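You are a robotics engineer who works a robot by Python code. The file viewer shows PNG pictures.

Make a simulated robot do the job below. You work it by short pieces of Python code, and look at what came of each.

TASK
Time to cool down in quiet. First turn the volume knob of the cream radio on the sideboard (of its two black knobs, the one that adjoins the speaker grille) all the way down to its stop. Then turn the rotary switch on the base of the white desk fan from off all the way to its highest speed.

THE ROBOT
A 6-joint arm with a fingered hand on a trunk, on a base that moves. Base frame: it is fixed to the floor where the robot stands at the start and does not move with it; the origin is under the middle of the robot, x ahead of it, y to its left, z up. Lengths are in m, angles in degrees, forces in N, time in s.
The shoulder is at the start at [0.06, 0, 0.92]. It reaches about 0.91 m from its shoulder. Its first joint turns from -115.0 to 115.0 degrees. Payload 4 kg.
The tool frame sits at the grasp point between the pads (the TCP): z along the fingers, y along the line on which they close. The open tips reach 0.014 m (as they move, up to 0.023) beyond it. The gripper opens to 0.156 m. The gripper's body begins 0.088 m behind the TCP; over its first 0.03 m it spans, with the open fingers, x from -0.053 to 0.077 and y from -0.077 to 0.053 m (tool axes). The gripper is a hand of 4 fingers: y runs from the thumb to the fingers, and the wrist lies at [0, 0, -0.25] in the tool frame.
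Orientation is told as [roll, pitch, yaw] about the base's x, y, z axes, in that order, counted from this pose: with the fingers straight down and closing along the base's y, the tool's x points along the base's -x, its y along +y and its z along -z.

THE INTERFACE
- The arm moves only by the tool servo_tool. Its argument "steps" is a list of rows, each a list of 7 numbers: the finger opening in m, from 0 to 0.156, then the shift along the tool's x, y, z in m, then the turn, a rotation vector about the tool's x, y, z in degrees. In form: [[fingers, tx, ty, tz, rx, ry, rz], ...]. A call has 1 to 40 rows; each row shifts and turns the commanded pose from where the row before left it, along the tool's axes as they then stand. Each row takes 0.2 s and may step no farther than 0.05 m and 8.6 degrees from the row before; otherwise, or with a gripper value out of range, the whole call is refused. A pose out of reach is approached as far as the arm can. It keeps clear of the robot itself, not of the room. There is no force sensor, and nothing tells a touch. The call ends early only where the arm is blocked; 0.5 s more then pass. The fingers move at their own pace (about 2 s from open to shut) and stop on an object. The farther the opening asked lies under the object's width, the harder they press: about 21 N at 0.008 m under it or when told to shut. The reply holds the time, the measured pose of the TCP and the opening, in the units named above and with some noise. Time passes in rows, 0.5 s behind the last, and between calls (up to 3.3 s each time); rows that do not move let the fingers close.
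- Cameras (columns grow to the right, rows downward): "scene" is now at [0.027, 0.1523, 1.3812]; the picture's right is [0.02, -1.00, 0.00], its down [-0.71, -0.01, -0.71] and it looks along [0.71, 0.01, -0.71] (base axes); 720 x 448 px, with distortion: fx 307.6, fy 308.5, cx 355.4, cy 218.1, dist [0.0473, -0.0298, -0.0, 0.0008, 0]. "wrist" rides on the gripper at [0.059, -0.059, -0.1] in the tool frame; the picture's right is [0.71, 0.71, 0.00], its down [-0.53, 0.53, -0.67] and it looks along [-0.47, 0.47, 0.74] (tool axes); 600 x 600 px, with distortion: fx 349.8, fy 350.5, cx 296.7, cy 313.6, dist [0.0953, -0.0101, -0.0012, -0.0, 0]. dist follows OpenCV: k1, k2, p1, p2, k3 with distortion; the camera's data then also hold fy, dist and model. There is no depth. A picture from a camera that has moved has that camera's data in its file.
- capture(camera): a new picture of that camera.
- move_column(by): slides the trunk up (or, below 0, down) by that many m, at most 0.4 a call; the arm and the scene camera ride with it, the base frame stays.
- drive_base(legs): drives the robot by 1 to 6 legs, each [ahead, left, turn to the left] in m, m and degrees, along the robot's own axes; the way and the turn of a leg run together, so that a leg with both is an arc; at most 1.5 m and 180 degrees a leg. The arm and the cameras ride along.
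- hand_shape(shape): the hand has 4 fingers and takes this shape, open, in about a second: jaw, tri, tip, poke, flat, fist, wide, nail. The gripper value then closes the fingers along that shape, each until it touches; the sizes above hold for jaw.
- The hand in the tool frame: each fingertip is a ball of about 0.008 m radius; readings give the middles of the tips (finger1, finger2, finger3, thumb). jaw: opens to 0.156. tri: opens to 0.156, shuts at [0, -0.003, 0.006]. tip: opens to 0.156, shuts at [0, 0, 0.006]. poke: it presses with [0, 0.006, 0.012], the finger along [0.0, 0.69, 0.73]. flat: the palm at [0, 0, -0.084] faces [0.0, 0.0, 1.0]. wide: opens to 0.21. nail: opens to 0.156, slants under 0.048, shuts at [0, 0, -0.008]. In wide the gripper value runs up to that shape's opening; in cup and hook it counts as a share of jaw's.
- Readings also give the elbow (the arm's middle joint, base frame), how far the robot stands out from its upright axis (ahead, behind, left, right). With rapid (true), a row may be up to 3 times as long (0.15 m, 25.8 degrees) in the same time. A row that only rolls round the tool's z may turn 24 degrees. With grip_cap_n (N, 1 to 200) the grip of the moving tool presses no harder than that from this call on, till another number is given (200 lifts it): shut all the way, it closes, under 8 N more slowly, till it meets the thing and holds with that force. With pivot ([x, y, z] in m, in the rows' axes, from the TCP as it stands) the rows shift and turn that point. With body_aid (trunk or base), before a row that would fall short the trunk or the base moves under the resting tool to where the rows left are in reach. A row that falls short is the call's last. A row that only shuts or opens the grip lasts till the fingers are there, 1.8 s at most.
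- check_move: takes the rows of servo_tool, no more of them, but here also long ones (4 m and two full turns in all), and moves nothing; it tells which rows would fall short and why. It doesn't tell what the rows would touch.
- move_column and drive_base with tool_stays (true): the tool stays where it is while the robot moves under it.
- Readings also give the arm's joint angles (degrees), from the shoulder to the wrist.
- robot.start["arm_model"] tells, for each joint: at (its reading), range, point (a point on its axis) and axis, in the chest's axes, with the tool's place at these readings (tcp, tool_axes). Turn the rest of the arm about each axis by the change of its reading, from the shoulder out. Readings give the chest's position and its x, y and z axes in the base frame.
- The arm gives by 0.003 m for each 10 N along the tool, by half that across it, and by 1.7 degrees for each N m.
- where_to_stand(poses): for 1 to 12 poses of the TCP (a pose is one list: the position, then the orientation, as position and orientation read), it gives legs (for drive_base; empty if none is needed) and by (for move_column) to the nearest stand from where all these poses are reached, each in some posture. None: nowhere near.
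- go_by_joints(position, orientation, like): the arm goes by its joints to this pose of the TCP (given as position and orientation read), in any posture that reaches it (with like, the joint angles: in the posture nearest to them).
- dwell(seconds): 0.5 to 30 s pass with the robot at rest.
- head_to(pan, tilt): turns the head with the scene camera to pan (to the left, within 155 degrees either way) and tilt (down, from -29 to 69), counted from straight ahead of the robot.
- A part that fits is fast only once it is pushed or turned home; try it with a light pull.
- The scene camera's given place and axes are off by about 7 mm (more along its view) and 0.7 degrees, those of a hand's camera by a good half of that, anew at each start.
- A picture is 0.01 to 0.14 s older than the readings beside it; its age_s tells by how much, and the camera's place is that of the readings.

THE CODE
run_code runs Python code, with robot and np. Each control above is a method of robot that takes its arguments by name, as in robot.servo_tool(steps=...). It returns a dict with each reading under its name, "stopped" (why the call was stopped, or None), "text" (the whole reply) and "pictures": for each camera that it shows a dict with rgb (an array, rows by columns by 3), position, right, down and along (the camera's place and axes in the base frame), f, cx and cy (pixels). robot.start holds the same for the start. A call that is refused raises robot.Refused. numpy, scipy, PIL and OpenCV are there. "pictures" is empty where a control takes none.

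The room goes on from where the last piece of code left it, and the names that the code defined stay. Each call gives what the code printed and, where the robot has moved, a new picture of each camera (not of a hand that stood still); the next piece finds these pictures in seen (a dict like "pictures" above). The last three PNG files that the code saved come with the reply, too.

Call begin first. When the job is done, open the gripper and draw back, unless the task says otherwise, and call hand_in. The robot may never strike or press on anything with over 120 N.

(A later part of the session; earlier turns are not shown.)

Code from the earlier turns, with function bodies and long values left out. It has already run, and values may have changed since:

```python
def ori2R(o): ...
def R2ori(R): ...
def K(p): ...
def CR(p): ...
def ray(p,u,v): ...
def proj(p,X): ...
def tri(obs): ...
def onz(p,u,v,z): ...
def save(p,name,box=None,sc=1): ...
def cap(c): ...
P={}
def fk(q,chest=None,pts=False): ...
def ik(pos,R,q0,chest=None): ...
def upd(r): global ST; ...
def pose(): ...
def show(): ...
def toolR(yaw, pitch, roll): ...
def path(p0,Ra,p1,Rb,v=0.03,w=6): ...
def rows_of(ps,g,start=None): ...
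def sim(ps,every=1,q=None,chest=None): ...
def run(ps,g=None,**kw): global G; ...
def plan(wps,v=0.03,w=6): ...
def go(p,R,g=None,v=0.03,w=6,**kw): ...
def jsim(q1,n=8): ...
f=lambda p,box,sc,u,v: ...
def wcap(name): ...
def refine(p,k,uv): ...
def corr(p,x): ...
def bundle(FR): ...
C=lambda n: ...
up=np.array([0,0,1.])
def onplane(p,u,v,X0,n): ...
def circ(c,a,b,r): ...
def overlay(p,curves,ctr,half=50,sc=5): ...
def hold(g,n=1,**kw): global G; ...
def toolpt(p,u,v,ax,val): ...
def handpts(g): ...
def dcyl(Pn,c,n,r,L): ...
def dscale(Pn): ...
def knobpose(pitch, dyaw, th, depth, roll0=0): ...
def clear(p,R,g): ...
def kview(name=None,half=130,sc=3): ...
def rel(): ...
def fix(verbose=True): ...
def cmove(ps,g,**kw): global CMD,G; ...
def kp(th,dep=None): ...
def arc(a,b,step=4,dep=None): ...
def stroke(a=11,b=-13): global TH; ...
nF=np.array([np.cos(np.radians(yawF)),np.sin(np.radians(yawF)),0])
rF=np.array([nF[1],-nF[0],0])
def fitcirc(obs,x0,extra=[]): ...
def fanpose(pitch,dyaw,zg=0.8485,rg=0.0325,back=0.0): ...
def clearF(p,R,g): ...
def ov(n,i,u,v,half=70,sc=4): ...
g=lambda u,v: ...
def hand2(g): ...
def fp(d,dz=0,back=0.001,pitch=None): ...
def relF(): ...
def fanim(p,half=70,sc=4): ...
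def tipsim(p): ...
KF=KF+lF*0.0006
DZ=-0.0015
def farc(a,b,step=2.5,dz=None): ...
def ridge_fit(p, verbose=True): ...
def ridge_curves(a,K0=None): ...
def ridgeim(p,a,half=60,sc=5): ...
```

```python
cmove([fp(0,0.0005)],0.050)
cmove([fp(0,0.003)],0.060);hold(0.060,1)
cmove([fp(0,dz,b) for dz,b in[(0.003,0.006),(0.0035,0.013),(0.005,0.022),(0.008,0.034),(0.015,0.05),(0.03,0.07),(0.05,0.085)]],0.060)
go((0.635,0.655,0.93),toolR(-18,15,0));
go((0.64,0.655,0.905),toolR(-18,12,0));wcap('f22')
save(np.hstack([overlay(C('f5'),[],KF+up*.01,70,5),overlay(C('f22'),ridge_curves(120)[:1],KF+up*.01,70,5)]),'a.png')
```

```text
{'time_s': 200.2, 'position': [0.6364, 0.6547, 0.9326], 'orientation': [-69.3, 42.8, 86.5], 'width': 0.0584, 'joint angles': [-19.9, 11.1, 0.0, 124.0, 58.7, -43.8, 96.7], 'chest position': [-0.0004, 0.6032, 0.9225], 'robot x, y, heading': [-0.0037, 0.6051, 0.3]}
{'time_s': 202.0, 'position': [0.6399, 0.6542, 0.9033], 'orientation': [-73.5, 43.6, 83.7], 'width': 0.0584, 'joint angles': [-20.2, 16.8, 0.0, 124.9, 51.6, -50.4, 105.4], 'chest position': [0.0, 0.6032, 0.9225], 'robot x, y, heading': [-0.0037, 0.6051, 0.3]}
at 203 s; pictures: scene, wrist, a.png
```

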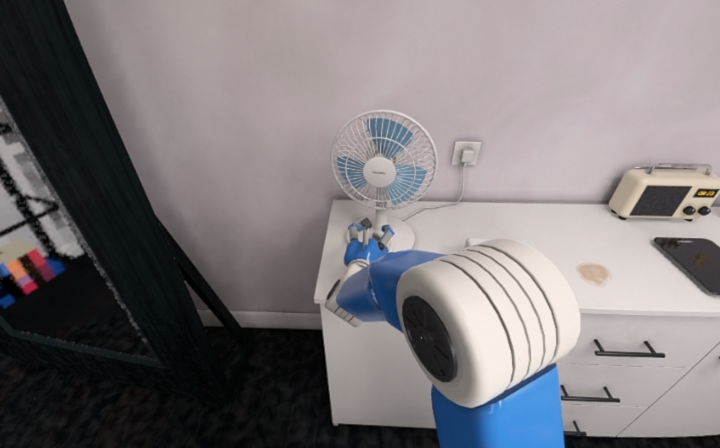

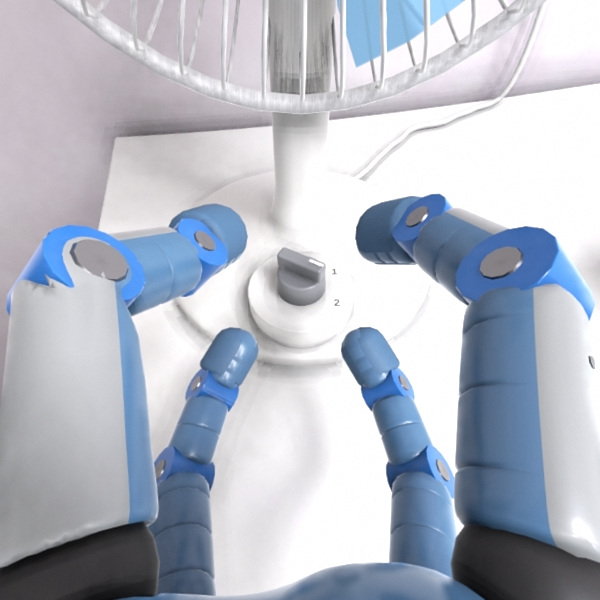

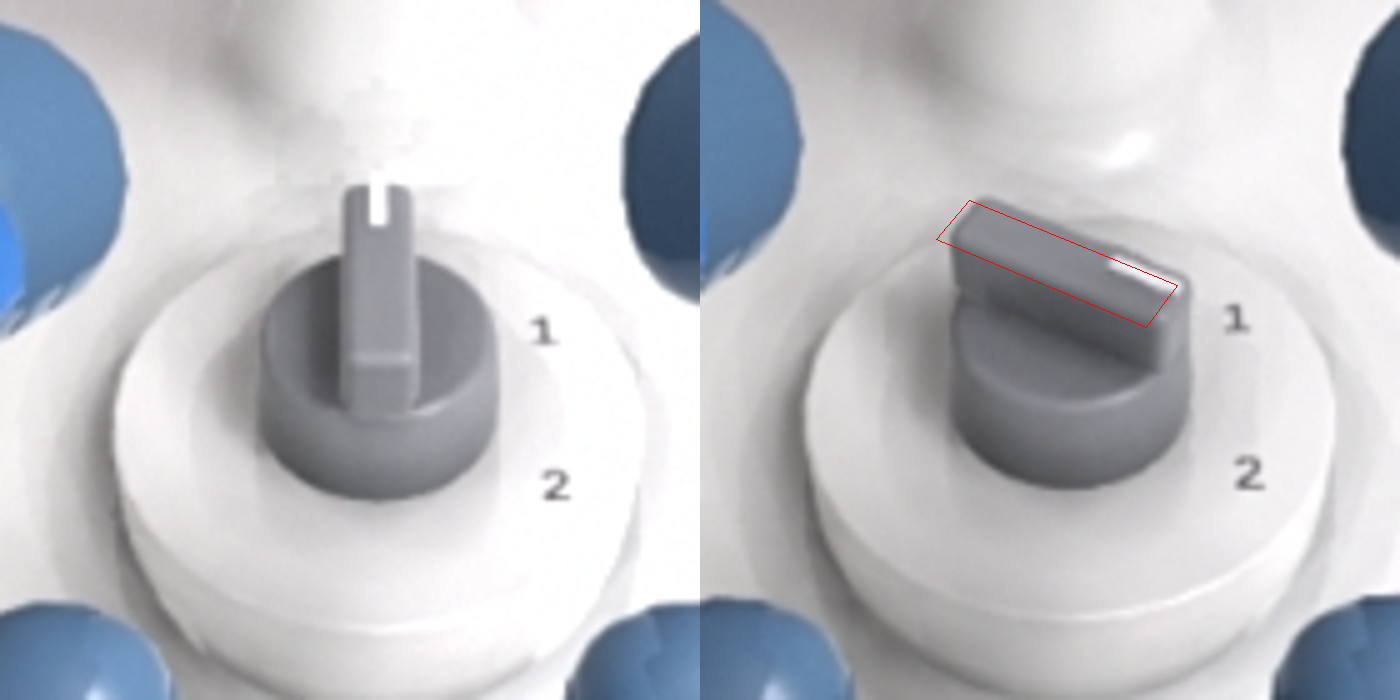

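```python
p=C('f22');c=proj(p,KF+up*.01)[0].astype(int)-70
a_,b_=[onz(p,c[0]+(u-700)/5-.5,c[1]+v/5-.5,0.863) for u,v in[(990,197),(1185,276)]]
d=b_-a_;print('ridge angle',np.degrees(np.arctan2(d@rF,d@nF)))
go((0.56,0.66,1.0),toolR(-15,15,0))
go((0.50,0.70,1.06),toolR(-20,15,0),g=0.156)
upd(robot.dwell(seconds=2))
upd(robot.head_to(pan=-35,tilt=28));P['e1']=cap('scene')
upd(robot.head_to(pan=-5,tilt=35));P['e2']=cap('scene')
save(P['e1'],'a.png',None,1.8)
save(np.hstack([P['s3']['rgb'][90:300,300:720],P['e2']['rgb'][90:300,300:720]]),'b.png',None,2)
```

```text
ridge angle 119.8584762515399
{'time_s': 207.0, 'position': [0.5606, 0.6601, 1.0011], 'orientation': [-68.8, 43.6, 89.4], 'width': 0.0584, 'joint angles': [-24.5, -9.6, 0.0, 134.0, 71.9, -40.7, 80.0], 'chest position': [-0.0006, 0.6031, 0.9225], 'robot x, y, heading': [-0.0037, 0.6051, 0.3]}
{'time_s': 208.6, 'position': [0.5176, 0.6888, 1.0438], 'orientation': [-69.5, 43.1, 86.0], 'width': 0.1238, 'joint angles': [-35.5, -16.0, 0.0, 132.5, 88.1, -51.3, 67.3], 'chest position': [0.0002, 0.6033, 0.9225], 'robot x, y, heading': [-0.0037, 0.6051, 0.3]}
at 217 s; pictures: scene, wrist, a.png, b.png
```

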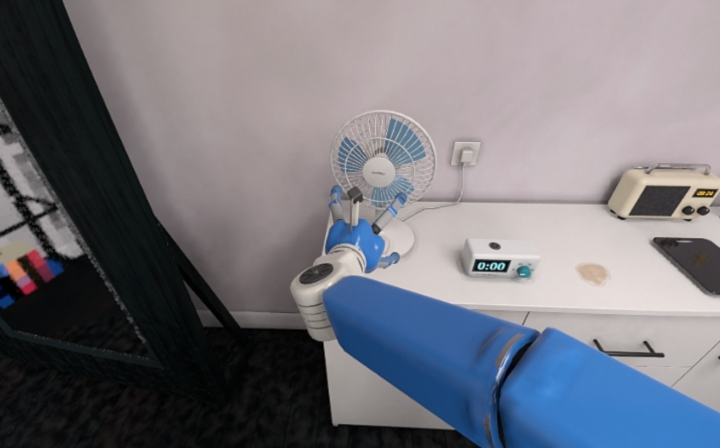

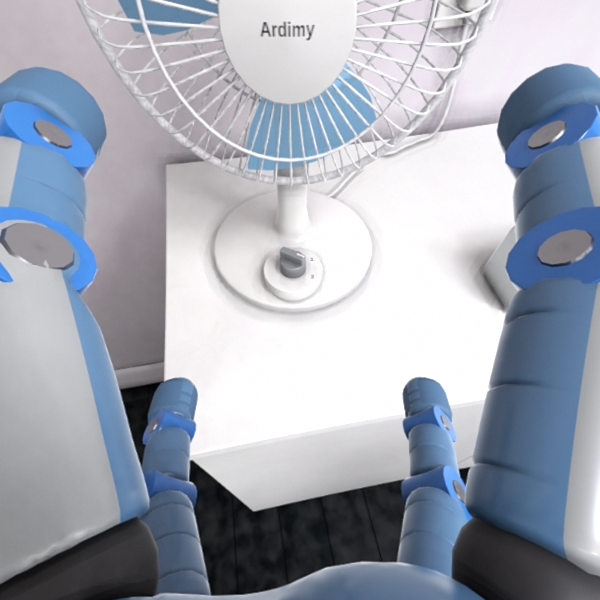

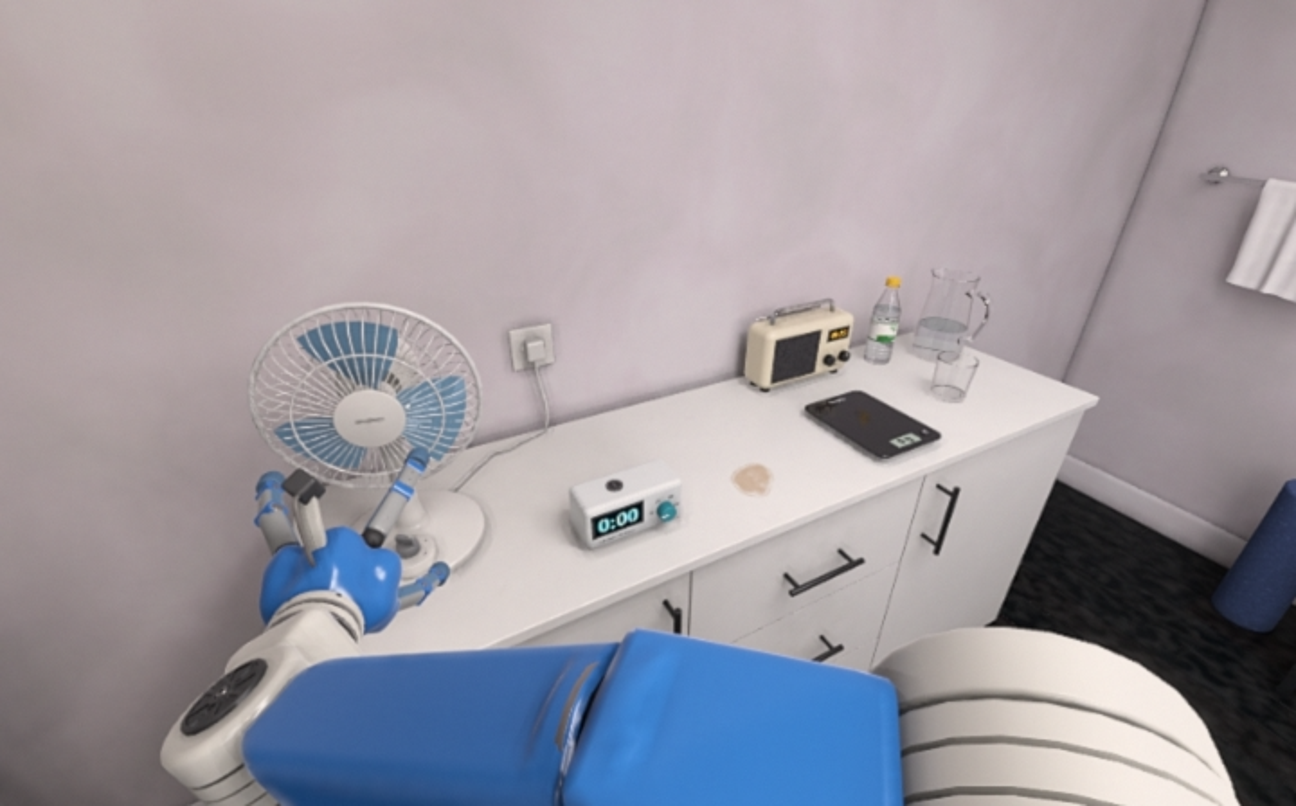

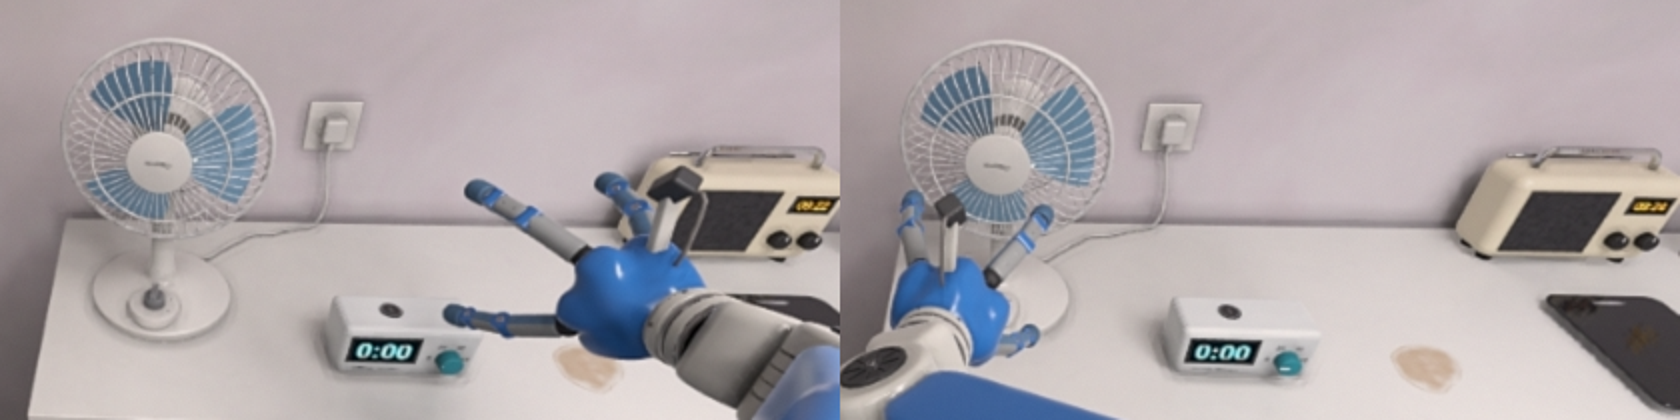

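Request:
hand_in()

```text
Handed in.
```

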